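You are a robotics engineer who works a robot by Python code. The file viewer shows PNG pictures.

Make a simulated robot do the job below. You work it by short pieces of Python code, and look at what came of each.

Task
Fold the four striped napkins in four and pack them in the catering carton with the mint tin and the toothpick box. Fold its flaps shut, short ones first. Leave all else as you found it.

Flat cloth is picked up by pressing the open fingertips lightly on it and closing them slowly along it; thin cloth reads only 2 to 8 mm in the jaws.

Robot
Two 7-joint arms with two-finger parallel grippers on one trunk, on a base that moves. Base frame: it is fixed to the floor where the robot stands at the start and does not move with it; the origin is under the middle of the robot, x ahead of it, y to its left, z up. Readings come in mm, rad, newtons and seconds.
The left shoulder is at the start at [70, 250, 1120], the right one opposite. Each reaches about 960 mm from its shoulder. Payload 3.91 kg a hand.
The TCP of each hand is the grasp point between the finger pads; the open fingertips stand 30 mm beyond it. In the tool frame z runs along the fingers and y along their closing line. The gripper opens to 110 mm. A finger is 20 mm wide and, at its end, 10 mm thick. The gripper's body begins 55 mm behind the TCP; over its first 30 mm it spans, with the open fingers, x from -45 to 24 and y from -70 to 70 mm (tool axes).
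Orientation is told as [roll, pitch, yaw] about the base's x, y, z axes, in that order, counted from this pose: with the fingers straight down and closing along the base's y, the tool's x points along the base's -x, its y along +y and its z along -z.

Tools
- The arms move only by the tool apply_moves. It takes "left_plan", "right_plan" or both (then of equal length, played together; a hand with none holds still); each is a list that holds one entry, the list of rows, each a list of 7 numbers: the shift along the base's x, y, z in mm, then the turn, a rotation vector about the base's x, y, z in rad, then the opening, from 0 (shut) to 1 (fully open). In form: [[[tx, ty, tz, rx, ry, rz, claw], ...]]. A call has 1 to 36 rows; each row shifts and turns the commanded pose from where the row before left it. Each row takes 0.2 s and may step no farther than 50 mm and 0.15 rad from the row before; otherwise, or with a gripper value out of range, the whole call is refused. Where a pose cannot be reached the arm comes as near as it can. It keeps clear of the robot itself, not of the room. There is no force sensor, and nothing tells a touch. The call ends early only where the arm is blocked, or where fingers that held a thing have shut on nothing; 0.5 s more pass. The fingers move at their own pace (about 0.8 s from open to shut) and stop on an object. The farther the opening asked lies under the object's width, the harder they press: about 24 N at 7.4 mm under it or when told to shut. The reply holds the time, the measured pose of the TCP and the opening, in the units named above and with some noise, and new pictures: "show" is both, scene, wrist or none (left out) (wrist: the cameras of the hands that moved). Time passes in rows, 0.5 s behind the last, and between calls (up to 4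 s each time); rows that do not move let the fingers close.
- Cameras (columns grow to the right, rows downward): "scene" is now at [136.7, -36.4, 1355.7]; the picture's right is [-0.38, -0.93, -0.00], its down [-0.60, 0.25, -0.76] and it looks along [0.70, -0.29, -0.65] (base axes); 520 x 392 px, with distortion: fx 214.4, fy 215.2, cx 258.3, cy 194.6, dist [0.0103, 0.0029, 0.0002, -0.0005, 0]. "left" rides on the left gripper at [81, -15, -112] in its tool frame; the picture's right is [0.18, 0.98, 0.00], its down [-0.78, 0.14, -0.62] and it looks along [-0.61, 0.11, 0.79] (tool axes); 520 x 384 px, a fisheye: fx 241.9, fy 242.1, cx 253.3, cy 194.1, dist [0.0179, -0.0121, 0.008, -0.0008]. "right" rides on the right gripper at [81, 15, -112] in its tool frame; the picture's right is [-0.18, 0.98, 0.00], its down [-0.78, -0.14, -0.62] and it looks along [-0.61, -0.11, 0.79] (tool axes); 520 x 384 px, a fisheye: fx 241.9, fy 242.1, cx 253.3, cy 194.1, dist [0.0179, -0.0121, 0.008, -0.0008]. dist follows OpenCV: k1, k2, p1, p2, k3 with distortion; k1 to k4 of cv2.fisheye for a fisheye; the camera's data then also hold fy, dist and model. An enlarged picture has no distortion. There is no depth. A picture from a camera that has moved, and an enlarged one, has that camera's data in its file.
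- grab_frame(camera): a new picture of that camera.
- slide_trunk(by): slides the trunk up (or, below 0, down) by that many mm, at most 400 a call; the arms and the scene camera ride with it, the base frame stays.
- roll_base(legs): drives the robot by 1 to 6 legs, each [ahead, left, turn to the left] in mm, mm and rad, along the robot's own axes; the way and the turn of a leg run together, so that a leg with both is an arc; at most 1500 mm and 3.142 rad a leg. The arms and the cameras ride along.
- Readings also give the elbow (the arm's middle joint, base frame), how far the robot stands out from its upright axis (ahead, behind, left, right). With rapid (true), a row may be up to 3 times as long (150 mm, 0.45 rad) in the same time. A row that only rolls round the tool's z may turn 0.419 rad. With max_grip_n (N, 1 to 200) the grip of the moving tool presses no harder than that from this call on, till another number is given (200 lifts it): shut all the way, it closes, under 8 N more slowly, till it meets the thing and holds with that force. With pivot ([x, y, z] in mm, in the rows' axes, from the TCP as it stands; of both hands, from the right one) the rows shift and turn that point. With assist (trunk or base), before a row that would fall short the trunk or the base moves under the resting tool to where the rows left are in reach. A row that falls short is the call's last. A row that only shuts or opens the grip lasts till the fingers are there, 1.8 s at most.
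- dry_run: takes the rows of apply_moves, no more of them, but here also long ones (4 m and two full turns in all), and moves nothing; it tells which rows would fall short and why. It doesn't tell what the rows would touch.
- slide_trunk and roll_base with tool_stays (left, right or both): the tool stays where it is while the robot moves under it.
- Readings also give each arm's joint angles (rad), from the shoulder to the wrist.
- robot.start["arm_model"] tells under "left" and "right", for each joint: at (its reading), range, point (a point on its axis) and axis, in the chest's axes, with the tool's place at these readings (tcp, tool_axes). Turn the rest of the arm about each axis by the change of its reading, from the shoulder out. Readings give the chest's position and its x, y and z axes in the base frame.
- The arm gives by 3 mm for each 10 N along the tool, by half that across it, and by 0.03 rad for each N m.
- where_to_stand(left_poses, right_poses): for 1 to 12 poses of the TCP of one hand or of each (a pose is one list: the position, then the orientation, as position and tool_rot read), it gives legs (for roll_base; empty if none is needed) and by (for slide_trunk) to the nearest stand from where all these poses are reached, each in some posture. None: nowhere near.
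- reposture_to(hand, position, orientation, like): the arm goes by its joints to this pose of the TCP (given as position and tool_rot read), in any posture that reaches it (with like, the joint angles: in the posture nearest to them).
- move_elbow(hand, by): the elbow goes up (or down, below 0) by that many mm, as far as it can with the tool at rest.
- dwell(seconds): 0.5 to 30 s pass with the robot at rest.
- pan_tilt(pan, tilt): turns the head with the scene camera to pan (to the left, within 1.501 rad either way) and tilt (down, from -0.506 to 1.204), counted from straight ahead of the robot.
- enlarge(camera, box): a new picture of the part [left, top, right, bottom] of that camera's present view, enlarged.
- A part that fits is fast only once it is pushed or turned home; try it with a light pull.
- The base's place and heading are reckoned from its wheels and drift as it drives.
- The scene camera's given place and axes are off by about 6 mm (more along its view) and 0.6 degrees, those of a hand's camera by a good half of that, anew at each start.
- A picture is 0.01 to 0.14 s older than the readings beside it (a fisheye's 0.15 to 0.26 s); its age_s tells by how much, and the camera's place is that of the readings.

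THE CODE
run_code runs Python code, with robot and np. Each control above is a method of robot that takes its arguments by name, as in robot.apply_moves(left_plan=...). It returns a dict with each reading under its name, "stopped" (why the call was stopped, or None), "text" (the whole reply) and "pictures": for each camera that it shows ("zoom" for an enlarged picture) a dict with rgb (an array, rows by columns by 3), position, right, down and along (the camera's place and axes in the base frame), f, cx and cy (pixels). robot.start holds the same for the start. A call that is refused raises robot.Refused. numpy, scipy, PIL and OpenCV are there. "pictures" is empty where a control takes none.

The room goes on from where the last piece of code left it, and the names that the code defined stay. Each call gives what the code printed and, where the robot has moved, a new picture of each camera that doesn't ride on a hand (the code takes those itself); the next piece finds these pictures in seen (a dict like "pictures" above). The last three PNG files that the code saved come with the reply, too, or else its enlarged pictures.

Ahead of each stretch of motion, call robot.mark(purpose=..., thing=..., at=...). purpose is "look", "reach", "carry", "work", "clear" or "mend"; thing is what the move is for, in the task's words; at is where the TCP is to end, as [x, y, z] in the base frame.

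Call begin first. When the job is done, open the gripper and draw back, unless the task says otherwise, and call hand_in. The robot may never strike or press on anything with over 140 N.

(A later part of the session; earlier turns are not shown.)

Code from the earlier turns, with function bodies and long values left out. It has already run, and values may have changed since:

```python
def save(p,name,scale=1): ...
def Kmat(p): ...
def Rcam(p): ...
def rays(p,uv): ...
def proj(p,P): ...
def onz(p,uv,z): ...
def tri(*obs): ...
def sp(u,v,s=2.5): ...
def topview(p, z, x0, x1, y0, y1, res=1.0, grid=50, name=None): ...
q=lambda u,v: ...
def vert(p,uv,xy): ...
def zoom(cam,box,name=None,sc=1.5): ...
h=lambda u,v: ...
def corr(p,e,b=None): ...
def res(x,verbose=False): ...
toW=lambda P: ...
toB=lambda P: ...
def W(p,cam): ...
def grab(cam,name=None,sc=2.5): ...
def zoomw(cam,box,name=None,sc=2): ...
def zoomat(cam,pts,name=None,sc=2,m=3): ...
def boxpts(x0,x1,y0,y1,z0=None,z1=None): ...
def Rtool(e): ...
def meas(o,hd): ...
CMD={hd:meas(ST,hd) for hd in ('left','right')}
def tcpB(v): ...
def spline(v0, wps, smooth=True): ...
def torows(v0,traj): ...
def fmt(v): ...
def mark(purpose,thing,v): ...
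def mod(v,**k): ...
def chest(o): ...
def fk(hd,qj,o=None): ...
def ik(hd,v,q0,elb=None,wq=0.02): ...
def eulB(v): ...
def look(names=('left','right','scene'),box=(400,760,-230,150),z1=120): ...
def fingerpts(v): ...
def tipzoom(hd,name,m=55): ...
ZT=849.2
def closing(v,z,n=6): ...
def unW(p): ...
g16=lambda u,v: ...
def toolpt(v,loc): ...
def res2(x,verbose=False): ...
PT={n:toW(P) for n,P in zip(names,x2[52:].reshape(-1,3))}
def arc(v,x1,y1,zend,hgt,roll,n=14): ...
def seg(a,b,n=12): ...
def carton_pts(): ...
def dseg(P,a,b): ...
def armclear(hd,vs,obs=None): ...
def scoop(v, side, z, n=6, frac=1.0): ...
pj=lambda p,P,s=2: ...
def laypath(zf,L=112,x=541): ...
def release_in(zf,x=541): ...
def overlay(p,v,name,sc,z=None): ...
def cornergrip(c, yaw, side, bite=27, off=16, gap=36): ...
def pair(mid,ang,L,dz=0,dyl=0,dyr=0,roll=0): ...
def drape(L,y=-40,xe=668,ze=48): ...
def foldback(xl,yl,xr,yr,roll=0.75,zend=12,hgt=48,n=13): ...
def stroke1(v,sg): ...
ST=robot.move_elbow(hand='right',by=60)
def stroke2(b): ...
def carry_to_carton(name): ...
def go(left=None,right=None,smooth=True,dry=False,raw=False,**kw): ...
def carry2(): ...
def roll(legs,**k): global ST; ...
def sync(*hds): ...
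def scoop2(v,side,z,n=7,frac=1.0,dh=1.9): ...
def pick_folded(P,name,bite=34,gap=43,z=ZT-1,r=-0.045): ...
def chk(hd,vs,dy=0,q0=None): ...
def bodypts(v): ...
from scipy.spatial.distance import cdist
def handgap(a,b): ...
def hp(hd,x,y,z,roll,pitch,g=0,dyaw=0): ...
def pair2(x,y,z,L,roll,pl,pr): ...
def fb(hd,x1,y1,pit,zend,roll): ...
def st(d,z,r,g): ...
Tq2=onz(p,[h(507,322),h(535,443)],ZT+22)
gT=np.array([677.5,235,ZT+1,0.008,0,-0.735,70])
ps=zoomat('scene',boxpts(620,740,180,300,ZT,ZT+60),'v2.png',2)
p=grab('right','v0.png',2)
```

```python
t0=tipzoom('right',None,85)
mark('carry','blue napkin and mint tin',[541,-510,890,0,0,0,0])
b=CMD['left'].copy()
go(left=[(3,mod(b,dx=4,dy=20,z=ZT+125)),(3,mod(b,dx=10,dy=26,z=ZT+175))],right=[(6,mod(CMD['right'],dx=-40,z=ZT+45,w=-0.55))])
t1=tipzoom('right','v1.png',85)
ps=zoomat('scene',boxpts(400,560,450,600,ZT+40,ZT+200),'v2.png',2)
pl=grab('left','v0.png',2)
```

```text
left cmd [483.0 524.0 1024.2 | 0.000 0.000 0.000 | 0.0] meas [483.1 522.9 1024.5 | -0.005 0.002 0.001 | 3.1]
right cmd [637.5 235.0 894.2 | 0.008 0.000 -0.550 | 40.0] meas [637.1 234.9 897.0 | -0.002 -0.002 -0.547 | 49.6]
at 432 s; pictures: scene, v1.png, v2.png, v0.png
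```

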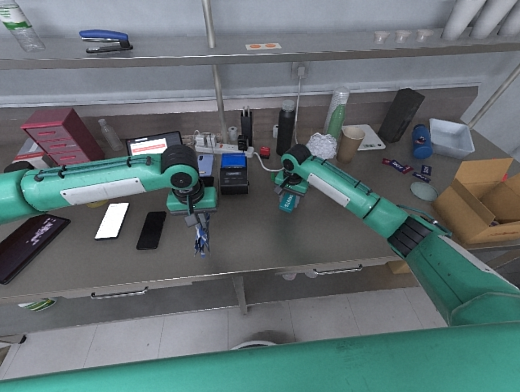

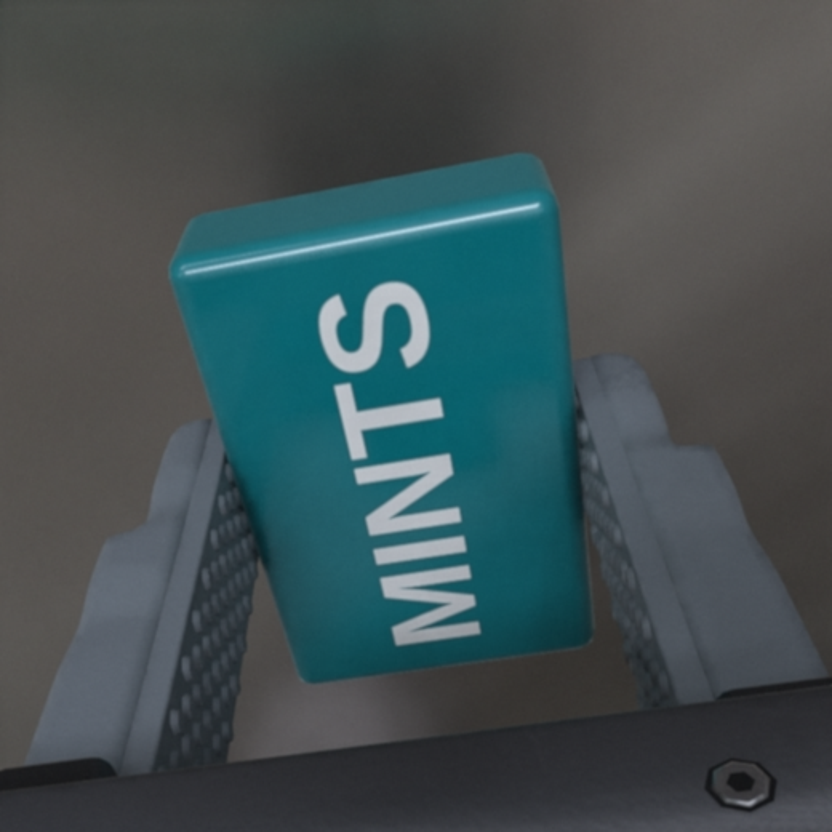

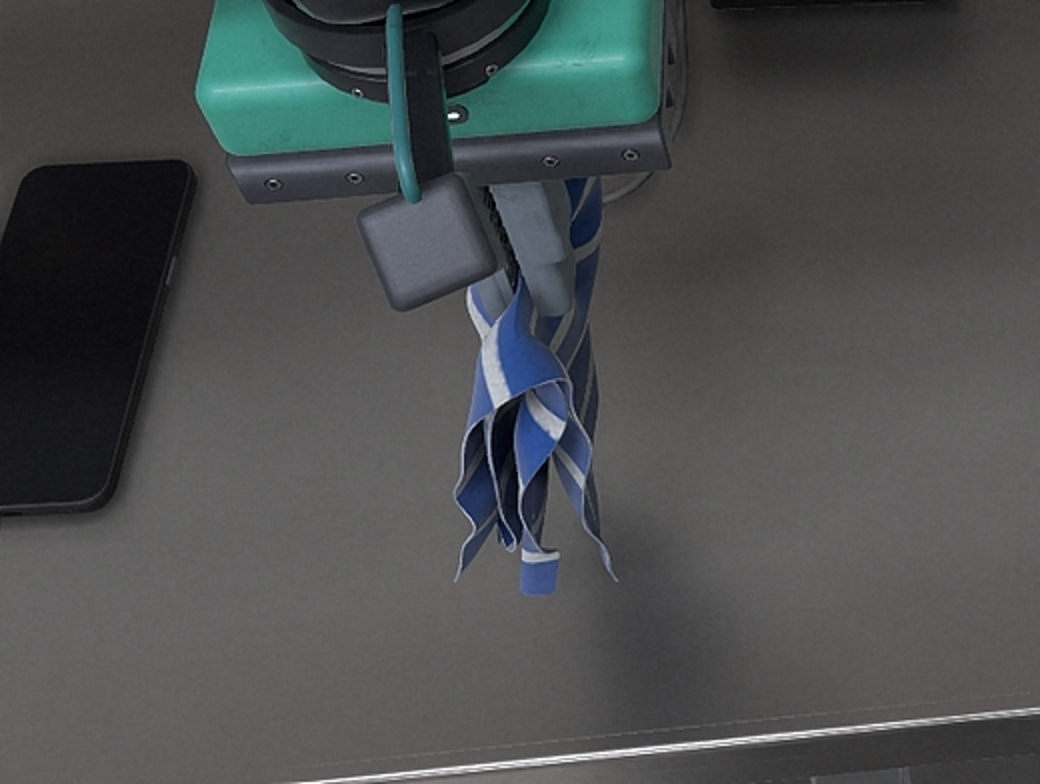

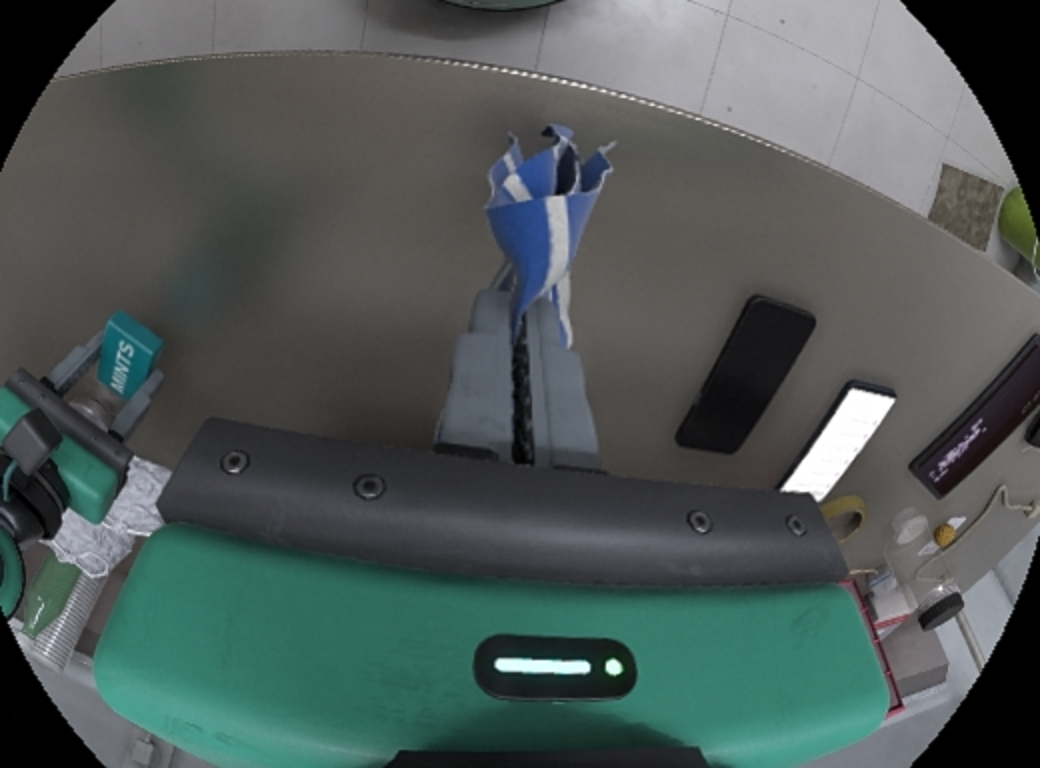

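```python
robot.mark(purpose='look',thing='catering carton',at=list(map(float,ST['left_position'])))
ST=robot.pan_tilt(pan=-1.15,tilt=0.7)
pc=grab('scene','v0.png',2)
```

```text
at 434 s; pictures: scene, v0.png
```

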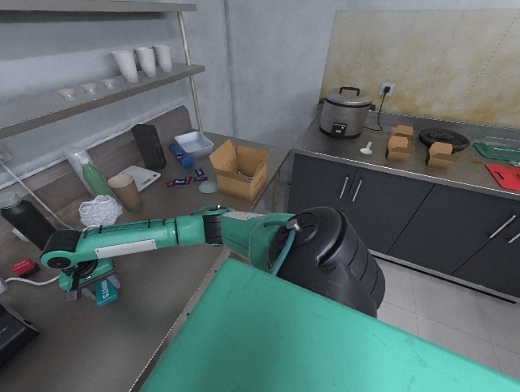

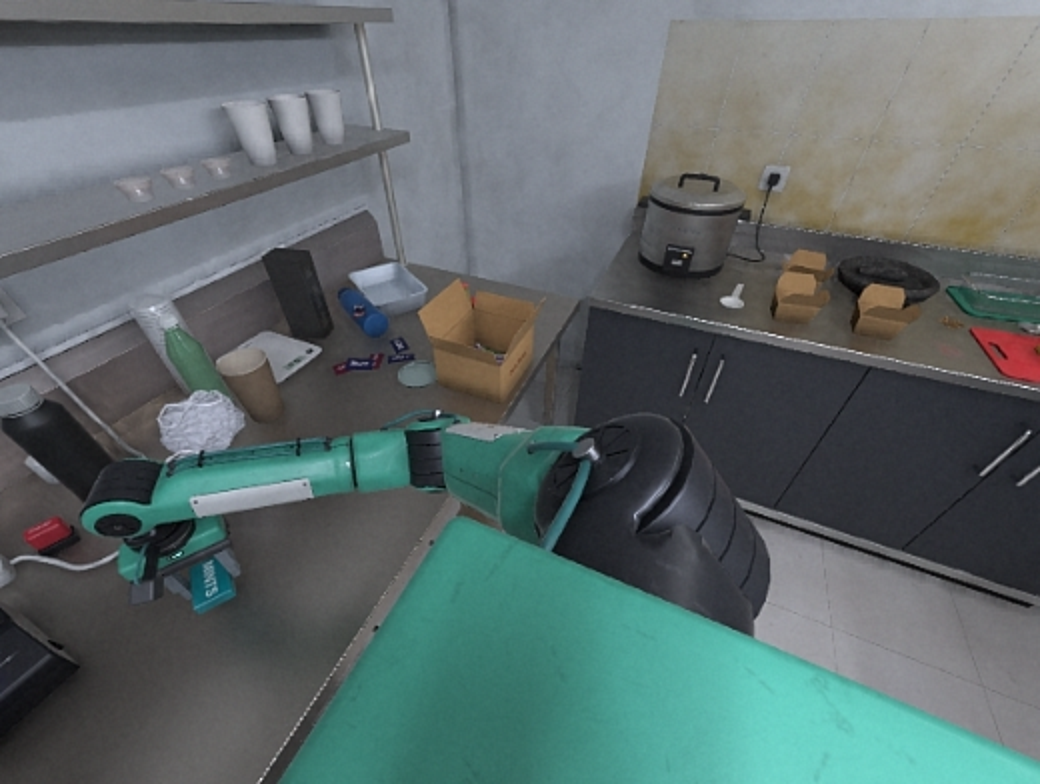

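```python
print('kick',onz(pc,[h(745,510),h(1030,603)],0))
for z in (850,900): print(z,'front edge',onz(pc,[h(588,300),h(1035,388)],z),'cooker',onz(pc,[h(680,278),h(640,262),h(722,268)],z),'boxes',onz(pc,[h(795,322),h(878,338)],z))
print('table end',onz(pc,[h(580,298),h(408,264)],ZT))
print(toW([0,-1160,0]),toW([300,-1160,0]))
print(PT)
```

```text
kick [[ -360.  -1020.1     0. ]
 [-1275.4 -1035.3     0. ]]
850 front edge [[ 400.3 -939.3  850. ]
 [-756.9 -974.7  850. ]] cooker [[  144.7 -1233.8   850. ]
 [  305.7 -1308.2   850. ]
 [   13.1 -1384.7   850. ]] boxes [[ -224.1 -1075.    850. ]
 [ -441.3 -1077.4   850. ]]
900 front edge [[ 378.5 -850.   900. ]
 [-697.2 -882.9  900. ]] cooker [[  140.9 -1123.7   900. ]
 [  290.6 -1192.9   900. ]
 [   18.6 -1264.    900. ]] boxes [[-201.9 -976.1  900. ]
 [-403.8 -978.4  900. ]]
table end [[ 429.2 -942.4  849.2]
 [1107.3 -917.1  849.2]]
[-188.6 -811.1    0. ] [ 109.1 -847.9    0. ]
{'pNL': array([443.6,  84.9, 850.1]), 'pNR': array([ 442.6, -164.6,  850.3]), 'pFR': array([ 693.6, -169.6,  850.2]), 'pFL': array([696.7,  80.5, 850.3]), 'bA': array([ 434.4, -354.5,  849.6]), 'bB': array([ 612.5, -352. ,  849.3]), 'bC': array([ 436.3, -551.7,  848.8]), 'rA': array([ 436.5, -354.8,  963.6]), 'rB': array([ 612.4, -351.4,  965.2]), 'rC': array([ 437.4, -552.3,  964.2]), 'rD': array([ 614.1, -551. ,  965.7]), 'fLn': array([ 441.9, -336.6, 1011.9]), 'fLf': array([ 605.3, -334.8, 1011.9]), 'fRf': array([ 607.8, -568.2, 1011.4]), 'fNl': array([ 403.2, -361. , 1051.7]), 'fNr': array([ 405.3, -547.7, 1050.4]), 'fFl': array([ 645.5, -358.1, 1050.7]), 'fFr': array([ 656.5, -555.7, 1043.4]), 'tc': array([ 421.8, -936. ,  838.4])}
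at 434 s; pictures: none, as the robot has not moved
```

```python
mark('carry','blue napkin and mint tin',[541,-500,890,0,0,0,0])
go(left=[(7,[535,500,1140,0,0,0,0])],right=[(3,[600,200,990,0,0,-0.35,40]),(4,[545,60,1120,0,0,0,40])])
for hd in ('left','right'):
    p_,R_,Pj=fk(hd,np.array(ST[hd+'_joint angles'])); print(hd,Pj[[1,3,5]].round())
print(ST['stands out'])
```

```text
left cmd [535.0 500.0 1140.0 | -0.000 0.000 0.000 | 0.0] meas [534.6 498.4 1140.5 | -0.004 0.002 0.002 | 3.1]
right cmd [545.0 60.0 1120.0 | 0.000 0.000 0.000 | 40.0] meas [544.9 59.5 1122.6 | -0.003 0.002 0.005 | 49.6]
left [[  74.  659. 1320.]
 [ 424.  852. 1309.]
 [ 531.  501. 1362.]]
right [[  73.  159. 1321.]
 [ 276. -178. 1250.]
 [ 542.   62. 1344.]]
[600.0, 290.0, 520.0, 670.0]
at 437 s; pictures: scene
```

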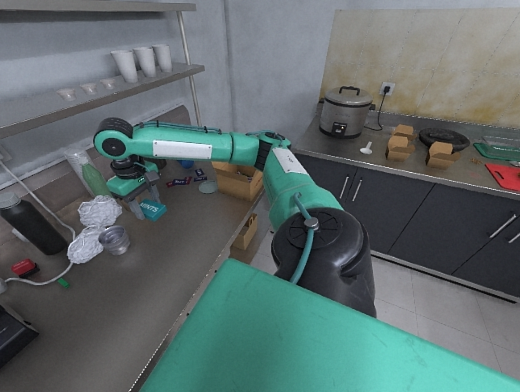

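```python
roll([[0,-766,0]])
ST=robot.pan_tilt(pan=-0.2,tilt=0.9)
ps=zoomat('scene',boxpts(400,760,-640,-300,ZT,ZT+200),'v0.png',2)
pl=grab('left','v1.png',2); p=grab('right','v2.png',2)
```

```text
left [533.6 -261.8 1139.6 | 0.002 0.000 0.002 | 0.0] [533.3 -263.4 1140.1 | -0.002 0.002 0.004 | 3.1]
right [544.4 -701.6 1119.5 | 0.002 0.000 0.001 | 40.0] [544.3 -702.1 1122.1 | -0.001 0.002 0.006 | 49.6]
[132.2, -681.0, 0.123] [   1.3 -351.9    0. ] None
at 442 s; pictures: scene, v0.png, v1.png, v2.png
```

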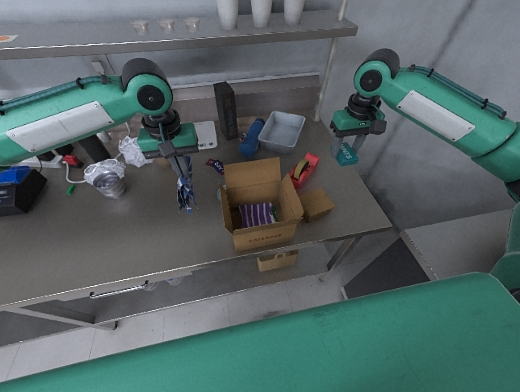

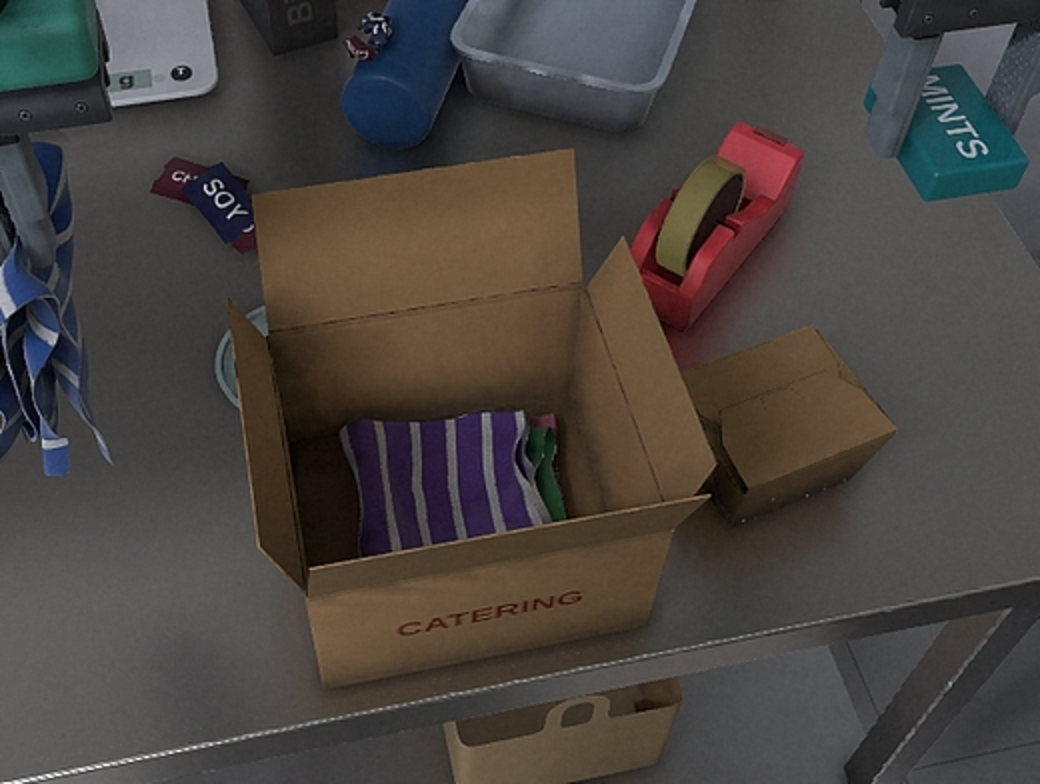

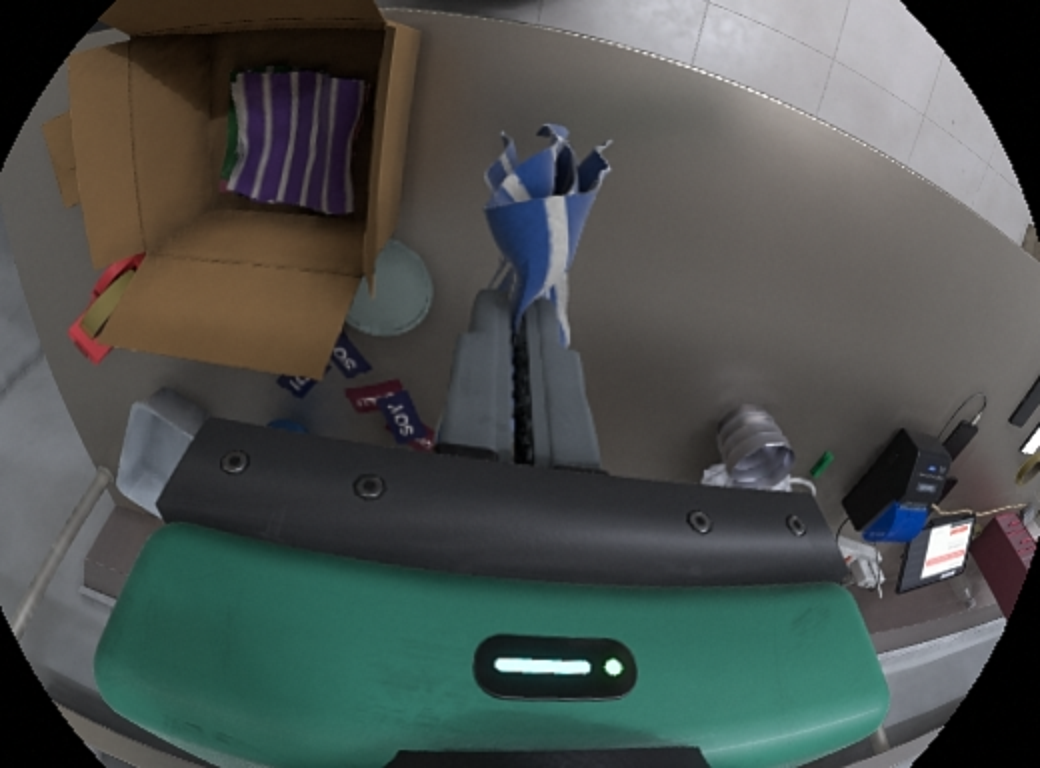

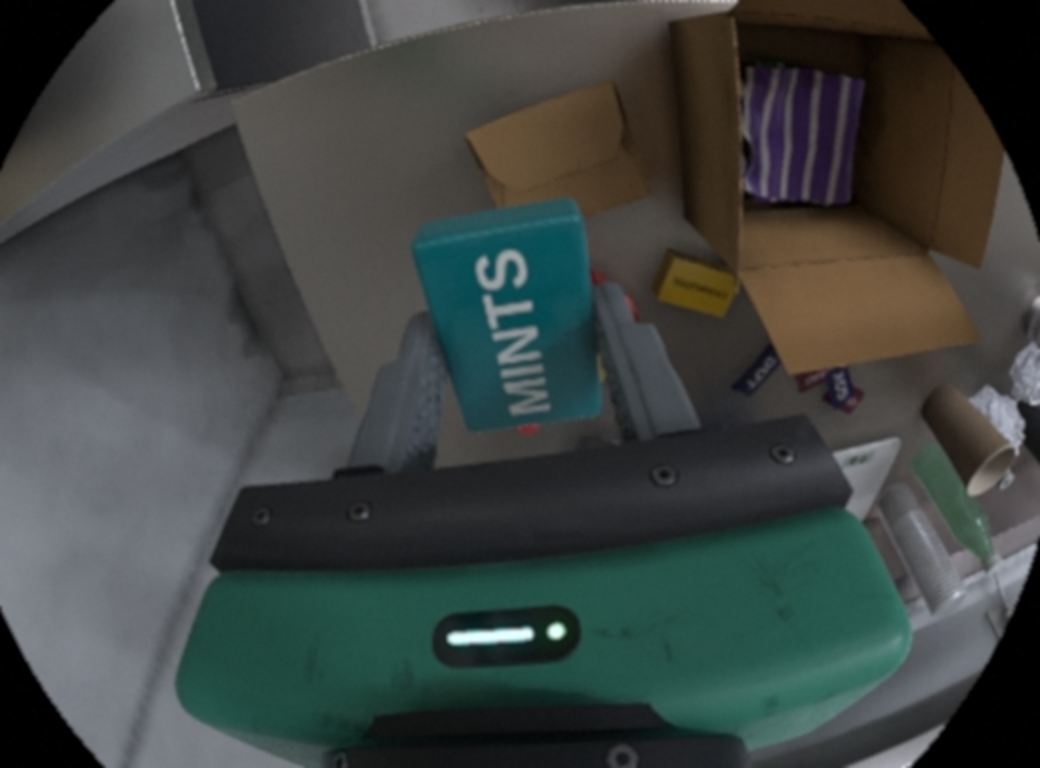

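```python
PN={}
for k,obs in dict(rB=[(ps,(268,333)),(pl,(364,277)),(p,(928,247))],rD=[(ps,(583,284)),(pl,(147,254)),(p,(742,272))],fFl=[(ps,(252,196)),(pl,(323,379)),(p,(978,342))],fFr=[(ps,(573,150)),(pl,(101,344)),(p,(789,374))],fLf=[(ps,(229,299)),(pl,(371,296)),(p,(979,266))],fLn=[(ps,(258,545)),(pl,(421,30))],fRf=[(ps,(624,237)),(pl,(94,267))],fRn=[(ps,(716,464)),(pl,(71,51))],rA=[(ps,(306,596)),(pl,(387,24))],
   sFl=[(ps,(341,430)),(pl,(352,212)),(p,(850,204))],sNl=[(pl,(366,81)),(p,(865,80))],sFr=[(ps,(524,411)),(pl,(227,188))]).items():
    P_,e=tri(*[(c,h(*uv)) for c,uv in obs]); PN[k]=P_; print(k,P_,e,PT.get(k))
print('fN',onz(ps,[h(309,569),h(711,495)],1051),'b',onz(ps,[h(322,688),h(648,628)],ZT))
TP2=zoomw('right',[315,115,385,170],'v0.png',2)
ZL=zoomw('left',[90,15,200,125],'v1.png',2)
```

```text
rB [ 612.  -355.3  965.3] [3.0, 2.4, 5.1] [ 612.4 -351.4  965.2]
rD [ 613.6 -548.8  969.5] [1.0, 1.1, 1.5] [ 614.1 -551.   965.7]
fFl [ 646.7 -359.5 1048.8] [1.4, 1.2, 0.5] [ 645.5 -358.1 1050.7]
fFr [ 647.9 -545.3 1049.1] [0.9, 0.7, 0.4] [ 656.5 -555.7 1043.4]
fLf [ 603.4 -338.1 1012. ] [2.3, 1.2, 1.9] [ 605.3 -334.8 1011.9]
fLn [ 444.4 -332.1 1007. ] [4.7, 4.7] [ 441.9 -336.6 1011.9]
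fRf [ 604.4 -568.2 1015.2] [1.0, 1.0] [ 607.8 -568.2 1011.4]
fRn [ 444.1 -571.  1011.3] [1.5, 1.5] None
rA [ 438.  -356.1  963.3] [1.2, 1.2] [ 436.5 -354.8  963.6]
sFl [ 596.6 -390.4  880.9] [1.3, 1.3, 1.8] None
sNl [ 480.5 -386.8  887.9] [0.8, 0.8] None
sFr [ 578.2 -507.6  893.9] [0.2, 0.2] None
fN [[ 404.  -360.6 1051. ]
 [ 406.1 -549.4 1051. ]] b [[ 435.8 -353.4  849.2]
 [ 435.4 -553.8  849.2]]
at 442 s; pictures: v0.png, v1.png
```

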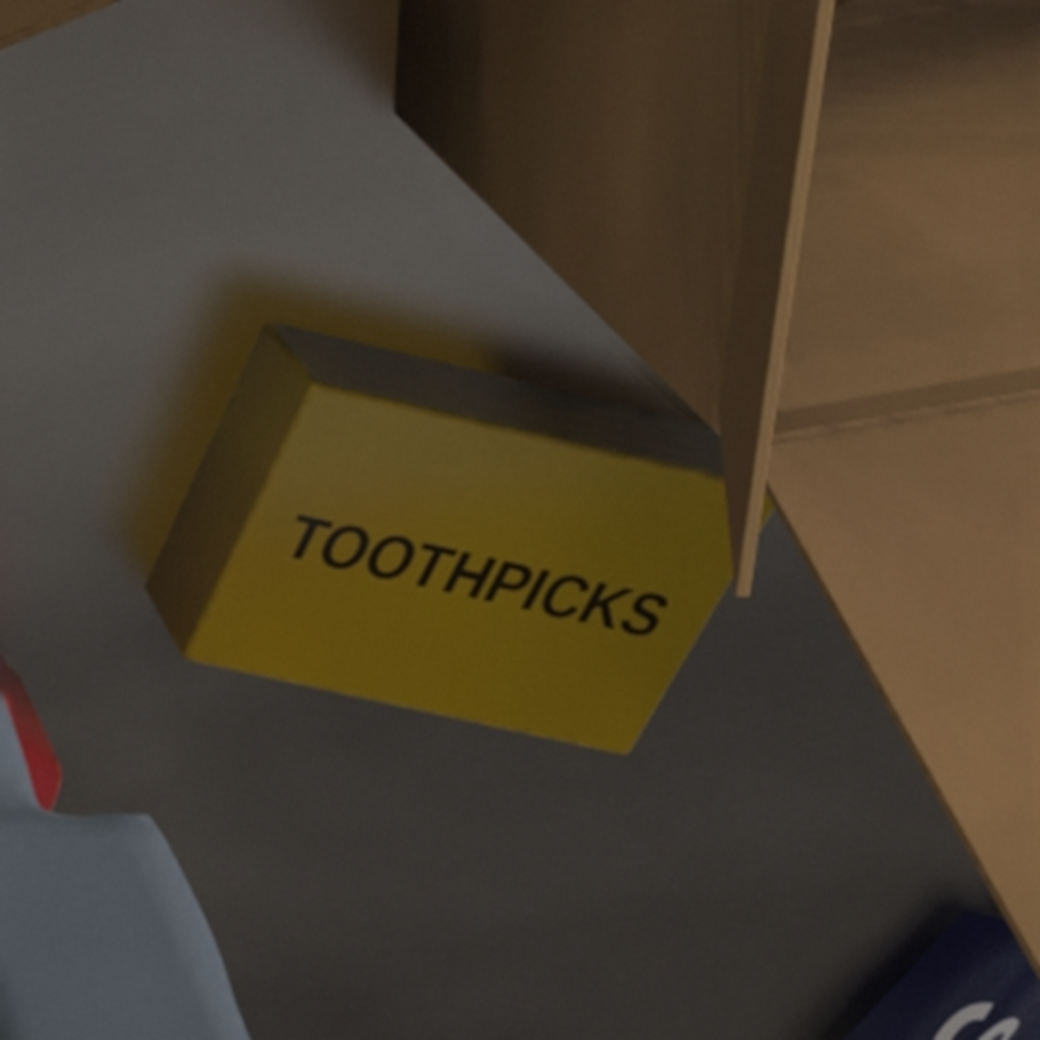

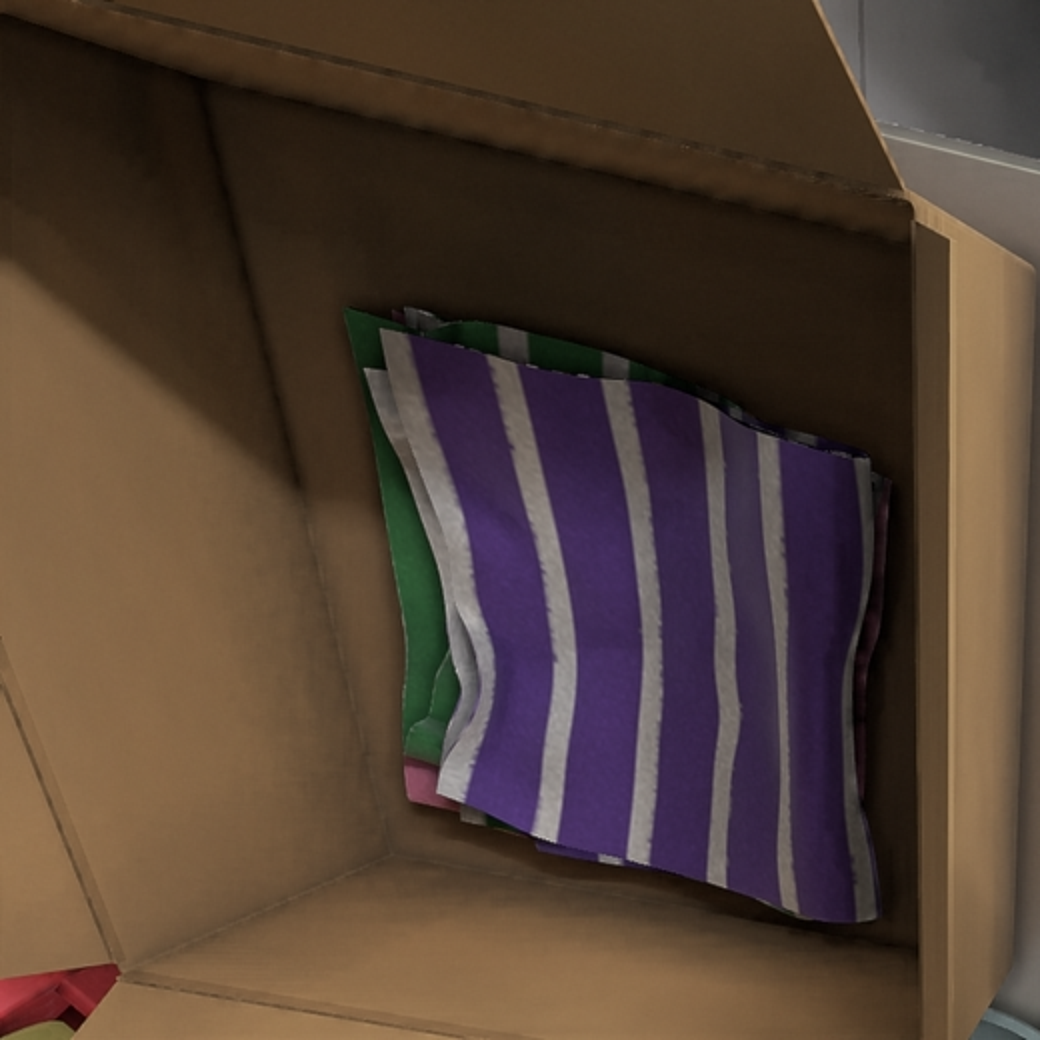

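```python
ZS=zoomat('scene',boxpts(470,610,-540,-370,870,895),'v0.png',2)
for a,b in [((376,420),(790,908)),((419,421),(717,883)),((450,419),(638,862)),((486,413),(545,838)),((522,412),(450,797))]: print(tri((ps,h(*a)),(ZL,h(*b))))
print('hem',tri((ps,h(113,463)),(pl,h(502,132))),tri((ps,h(56,474)),(pl,h(552,127))))
print(onz(TP2,[h(268,323),h(146,588)],ZT))
for z in (20,24,28): print(z,onz(TP2,[h(312,383),h(188,658),h(628,754)],ZT+z))
ZH=zoomat('scene',boxpts(460,600,-300,-220,1020,1150),'v1.png',2)
```

```text
(array([ 594.5, -413.3,  887.9]), [0.8, 0.8])
(array([ 597.2, -441.1,  873.5]), [0.5, 0.5])
(array([ 593.5, -461.9,  876.6]), [0.5, 0.5])
(array([ 589.7, -485.3,  882.4]), [0.5, 0.5])
(array([ 581.6, -507.3,  888.3]), [0.2, 0.2])
hem (array([ 487.8, -274.9, 1038.2]), [1.4, 1.4]) (array([ 479.3, -251.7, 1048.9]), [2.8, 2.8])
[[ 644.5 -569.2  849.2]
 [ 685.3 -586.5  849.2]]
20 [[ 645.9 -568.3  869.2]
 [ 687.6 -585.   869.2]
 [ 716.8 -516.2  869.2]]
24 [[ 644.  -569.6  873.2]
 [ 685.3 -586.   873.2]
 [ 714.2 -517.9  873.2]]
28 [[ 642.2 -570.8  877.2]
 [ 683.  -587.1  877.2]
 [ 711.6 -519.7  877.2]]
at 442 s; pictures: v0.png, v1.png
```

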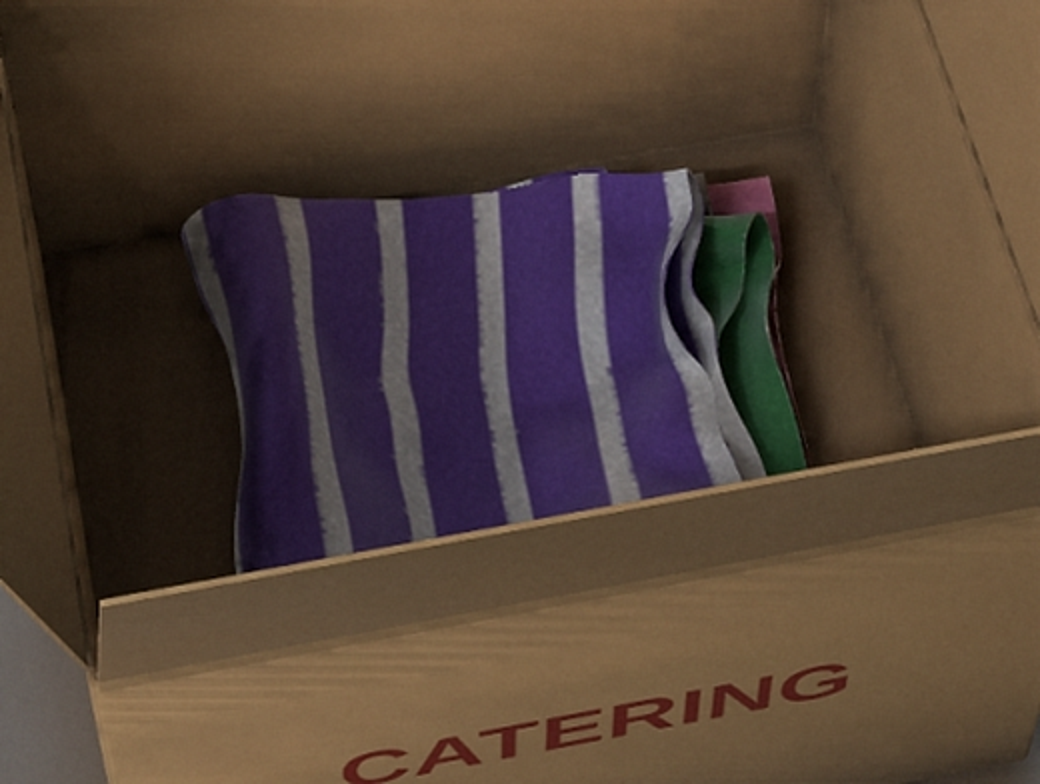

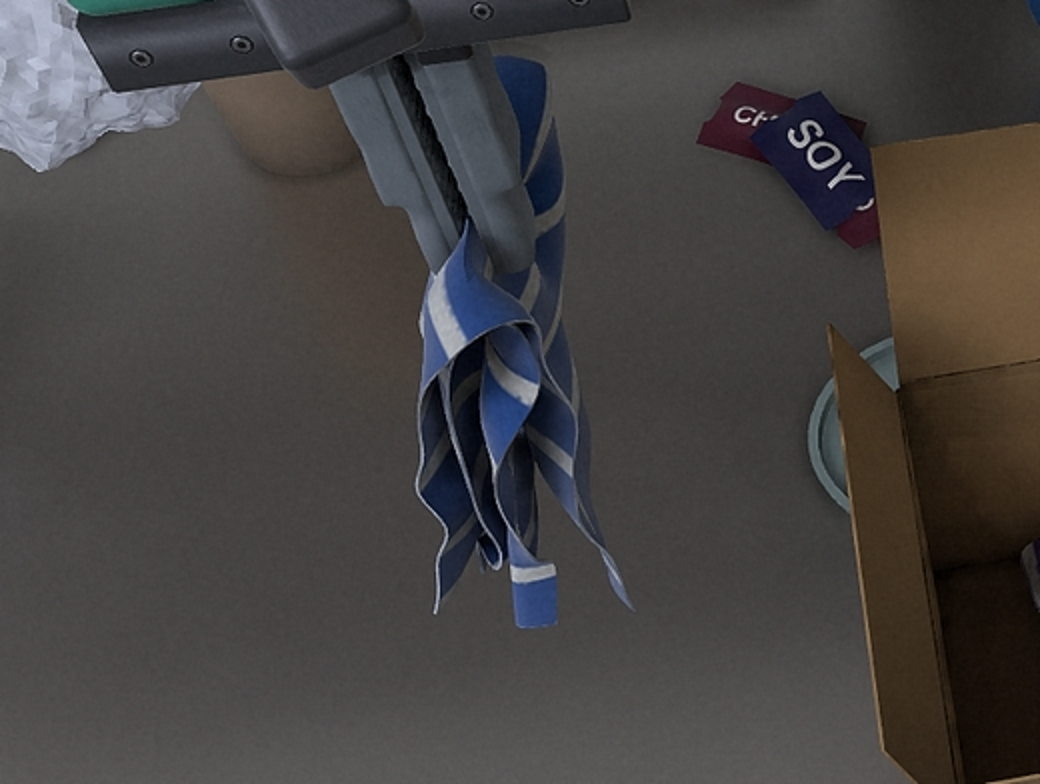

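```python
x=539; zf=880
LP=[(3,[536,-345,1140,0,0.01,0,0]),(3,[x,-405,1100,0.1,0.03,0,0]),(4,[x,-392,zf+109,0.25,0.04,0,0]),(2,[x,-414,zf+89,0.2,0.04,0,0]),(2,[x,-441,zf+62,0.1,0.04,0,0]),(2,[x,-463,zf+41,-0.02,0.04,0,0]),(3,[x,-480,zf+15,-0.1,0.04,0,0])]
RL=[(2,[x,-484,zf+14,-0.13,0.04,0,22]),(3,[x,-506,zf+13,-0.31,0.04,0,24]),(2,[x,-506,zf+50,-0.28,0.04,0,26]),(5,[x+4,-480,zf+200,-0.05,0,0,34])]
armclear('left',[w for n,w in LP+RL]); CP=carton_pts()
print([float(cdist(bodypts(w),CP).min().round()) for n,w in LP+RL],[float(handgap(w,CMD['right'])) for n,w in LP+RL])
print([float(cdist([np.array(w[:3])+Rtool(w[3:6])@[81,-15,-142]],CP).min().round()) for n,w in LP+RL])
```

```text
[536.0 -345.0 1140.0 | 0.000 0.010 0.000 | 0.0] q [1.54, 0.34, -1.43, 1.74, 1.57, -1.71, 1.4] err 0.0 elbow [ 455.   13. 1311.] axis dist fore 327 upper 432 wrist 206
[539.0 -405.0 1100.0 | 0.100 0.030 0.000 | 0.0] q [1.52, 0.14, -1.51, 1.57, 1.53, -1.73, 1.42] err 0.0 elbow [ 470.  -65. 1300.] axis dist fore 288 upper 384 wrist 173
[539.0 -392.0 989.0 | 0.250 0.040 0.000 | 0.0] q [1.41, 0.08, -1.67, 1.47, 1.42, -1.69, 1.4] err 0.0 elbow [ 466.  -89. 1253.] axis dist fore 185 upper 342 wrist 98
[539.0 -414.0 969.0 | 0.200 0.040 0.000 | 0.0] q [1.37, 0.05, -1.67, 1.42, 1.39, -1.64, 1.39] err 0.0 elbow [ 464. -101. 1239.] axis dist fore 172 upper 325 wrist 104
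[539.0 -441.0 942.0 | 0.100 0.040 0.000 | 0.0] q [1.32, 0.04, -1.66, 1.39, 1.36, -1.53, 1.38] err 0.0 elbow [ 459. -108. 1218.] axis dist fore 154 upper 308 wrist 94
[539.0 -463.0 921.0 | -0.020 0.040 0.000 | 0.0] q [1.27, 0.04, -1.64, 1.37, 1.33, -1.42, 1.36] err 0.0 elbow [ 453. -105. 1198.] axis dist fore 139 upper 297 wrist 82
[539.0 -480.0 895.0 | -0.100 0.040 0.000 | 0.0] q [1.21, 0.04, -1.64, 1.34, 1.3, -1.33, 1.33] err 0.0 elbow [ 446. -108. 1178.] axis dist fore 122 upper 283 wrist 73
[539.0 -484.0 894.0 | -0.130 0.040 0.000 | 22.0] q [1.2, 0.04, -1.63, 1.34, 1.3, -1.3, 1.32] err 0.0 elbow [ 445. -105. 1175.] axis dist fore 120 upper 283 wrist 72
[539.0 -506.0 893.0 | -0.310 0.040 0.000 | 24.0] q [1.15, 0.08, -1.58, 1.37, 1.29, -1.16, 1.29] err 0.0 elbow [ 437.  -89. 1156.] axis dist fore 105 upper 286 wrist 72
[539.0 -506.0 930.0 | -0.280 0.040 0.000 | 26.0] q [1.21, 0.08, -1.56, 1.41, 1.32, -1.23, 1.33] err 0.0 elbow [ 446.  -91. 1177.] axis dist fore 139 upper 296 wrist 84
[543.0 -480.0 1080.0 | -0.050 0.000 0.000 | 34.0] q [1.47, 0.04, -1.5, 1.47, 1.47, -1.58, 1.43] err 0.0 elbow [ 470. -106. 1282.] axis dist fore 268 upper 347 wrist 161
[185.0, 146.0, 65.0, 58.0, 44.0, 31.0, 21.0, 22.0, 20.0, 24.0, 127.0] [205.0, 132.0, 106.8, 96.5, 98.6, 113.9, 121.4, 126.2, 154.6, 136.4, 75.9]
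[237.0, 200.0, 96.0, 83.0, 69.0, 61.0, 60.0, 60.0, 61.0, 63.0, 181.0]
at 442 s; pictures: none, as the robot has not moved
```

```python
mark('carry','blue napkin',LP[-1][1])
go(left=LP)
pl=grab('left','v0.png',2)
p=zoomw('right',[340,10,470,130],'v1.png',2)
print(ST['left_elbow'])
```

```text
left cmd [539.0 -480.0 895.0 | -0.100 0.040 0.000 | 0.0] meas [539.1 -481.1 895.4 | -0.108 0.040 -0.001 | 3.1]
[540.0, -379.9, 1176.1]
at 447 s; pictures: scene, v0.png, v1.png
```

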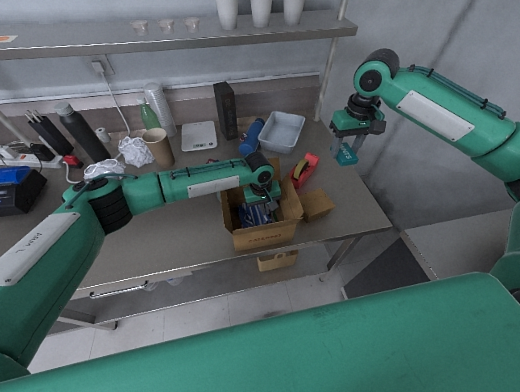

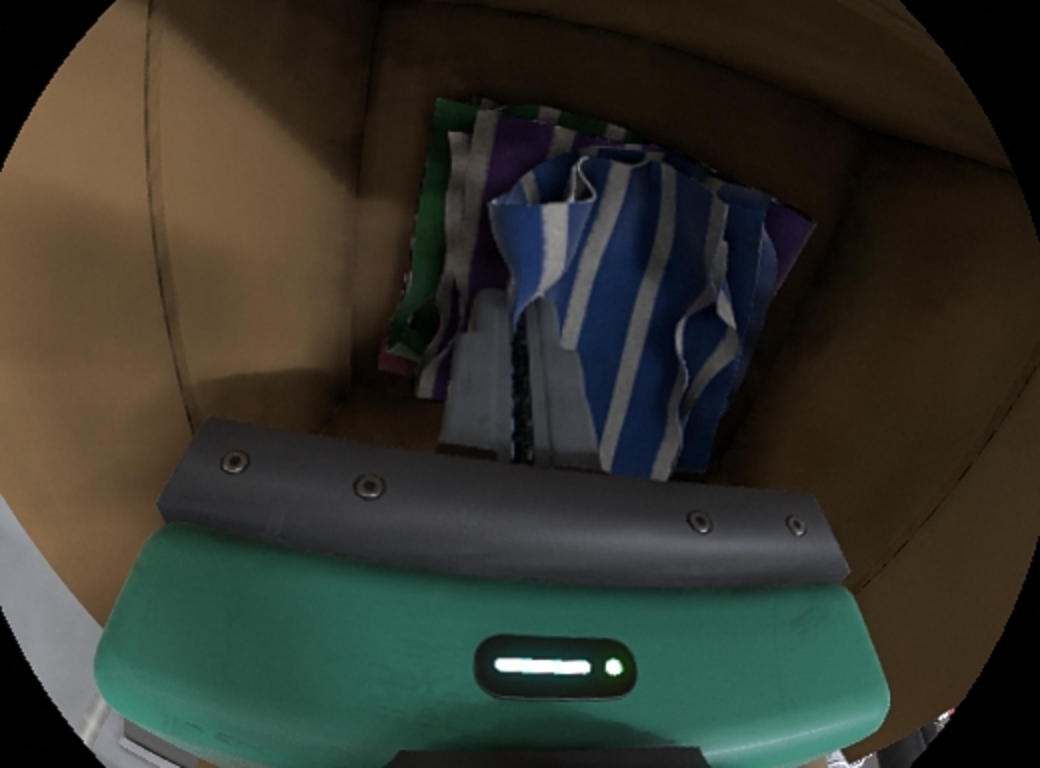

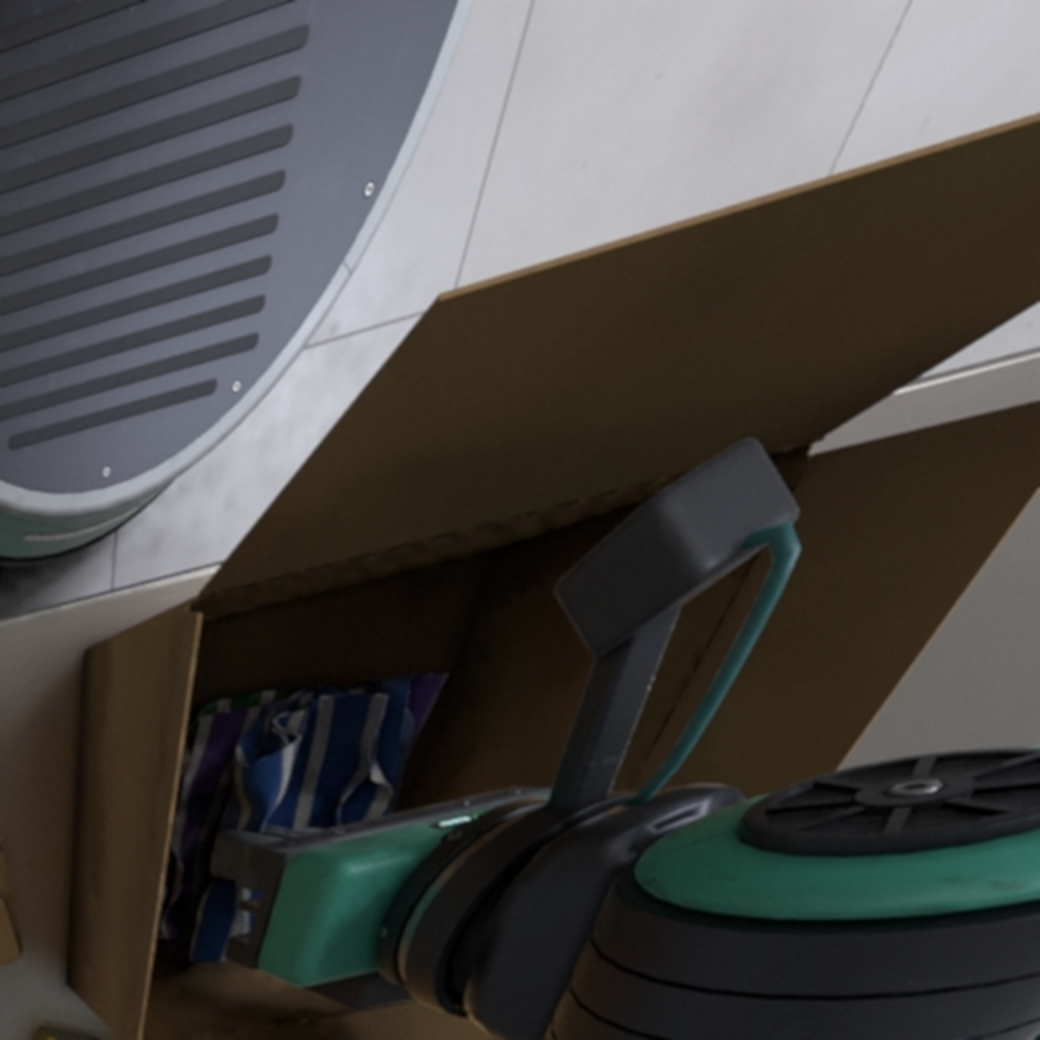

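```python
RL[-1]=(5,[x+4,-450,zf+195,-0.05,0,0,34])
mark('clear','blue napkin',RL[-1][1])
go(left=RL)
pl=grab('left','v0.png',2)
ZL=zoomat('left',boxpts(465,610,-540,-370,870,900),'v1.png',2)
p=grab('right','v2.png',2)
```

```text
left cmd [543.0 -450.0 1075.0 | -0.050 0.000 0.000 | 34.0] meas [542.6 -451.1 1076.2 | -0.056 -0.002 -0.001 | 34.2]
at 450 s; pictures: scene, v0.png, v1.png, v2.png
```

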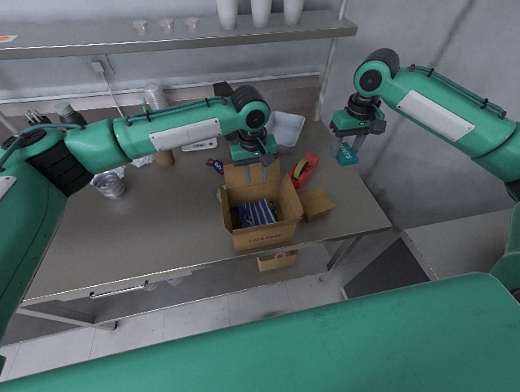

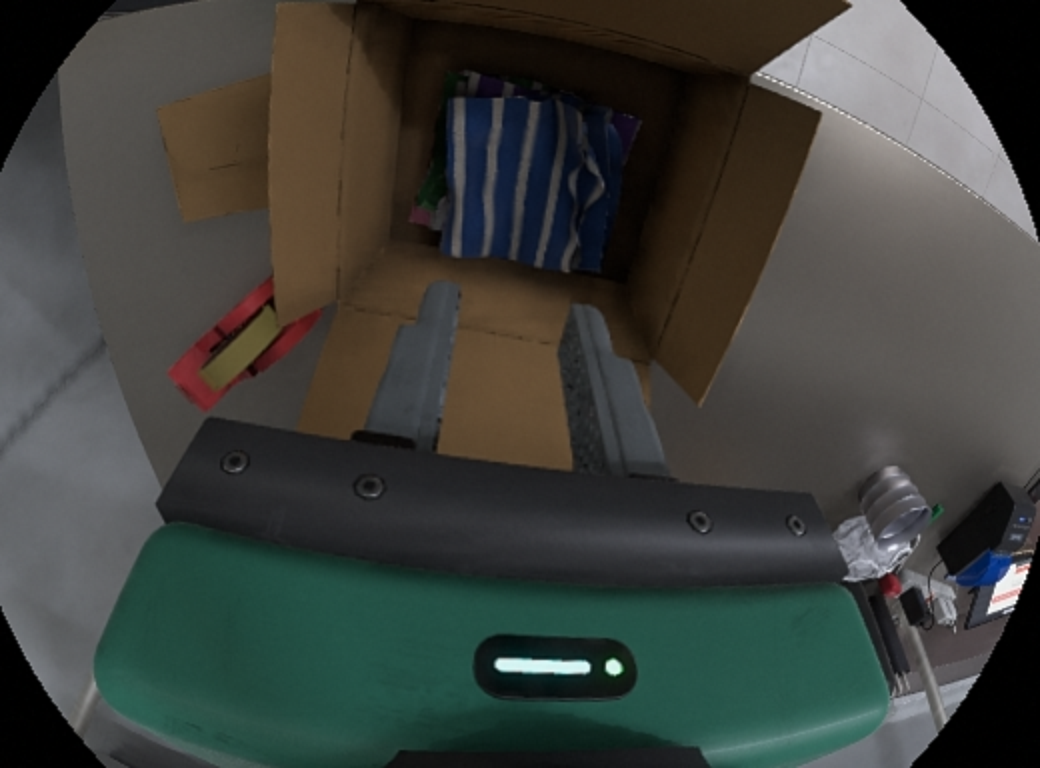

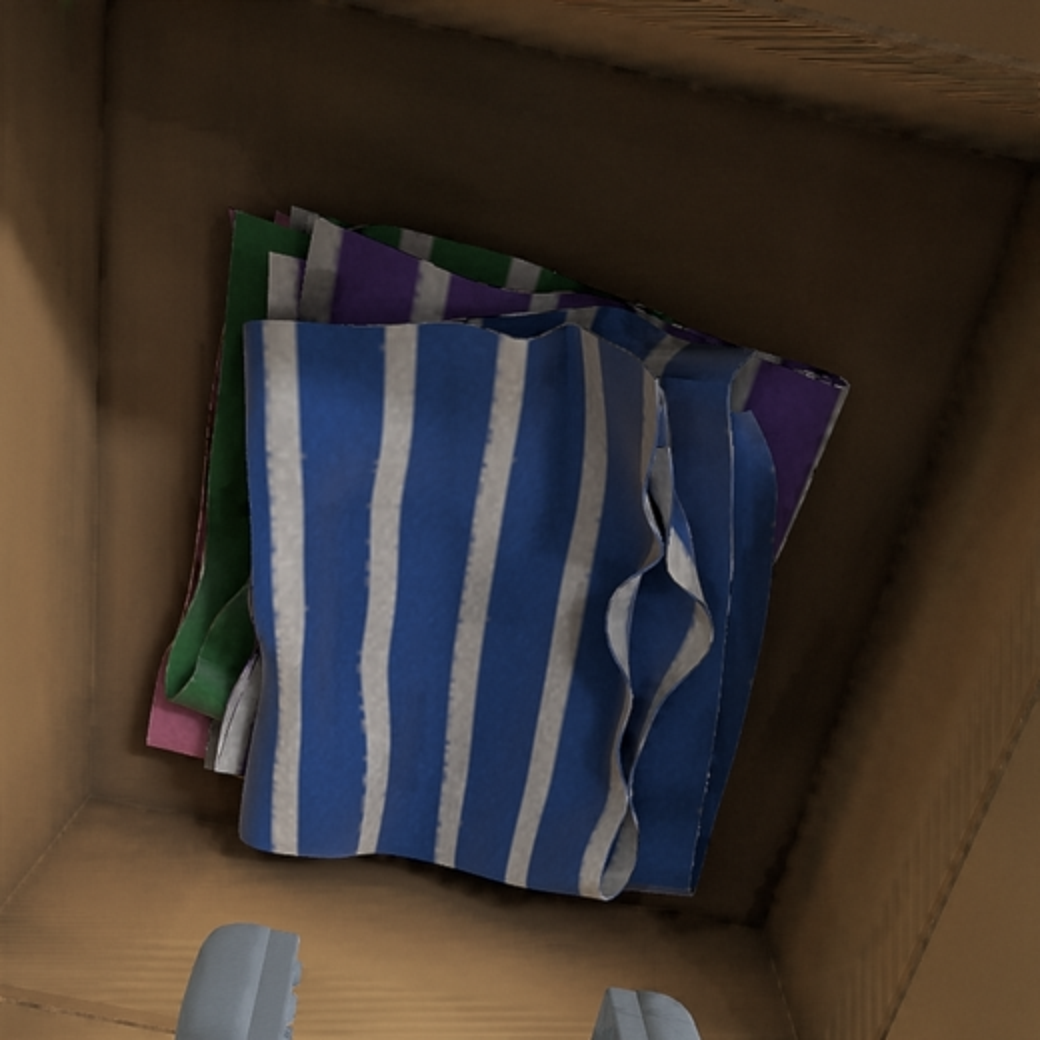

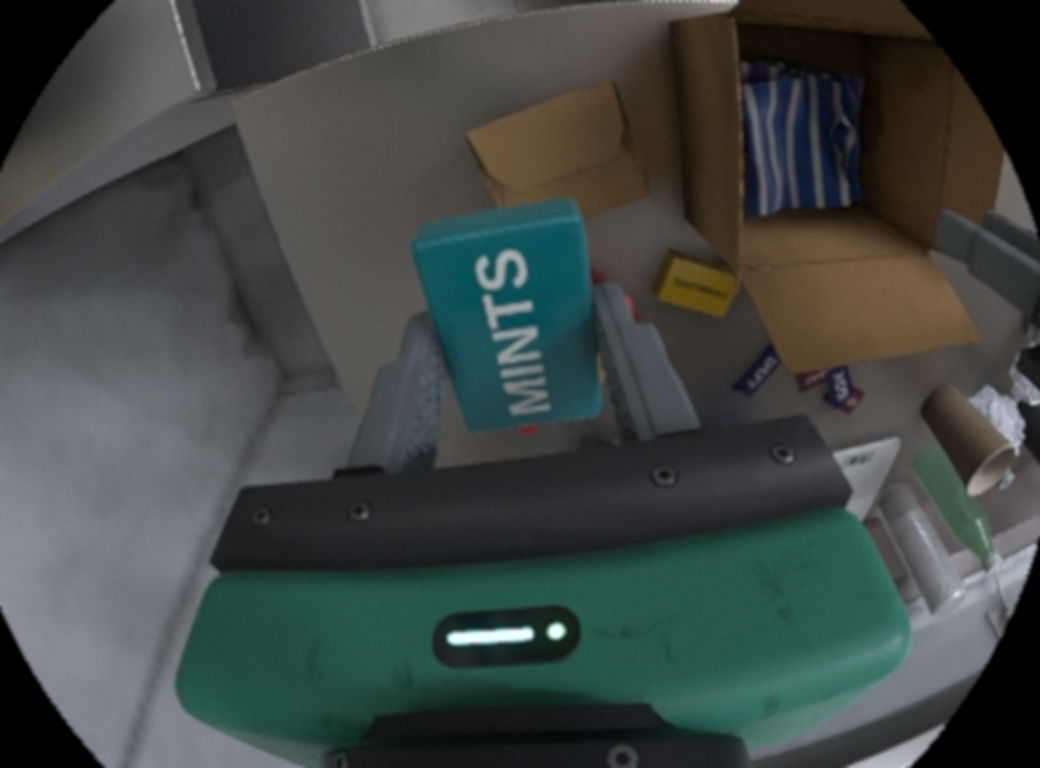

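```python
ZS=zoomat('scene',boxpts(470,610,-540,-370,870,905),'v0.png',2)
ZR=zoomw('right',[360,25,445,115],'v1.png',2)
```

```text
at 450 s; pictures: v0.png, v1.png
```

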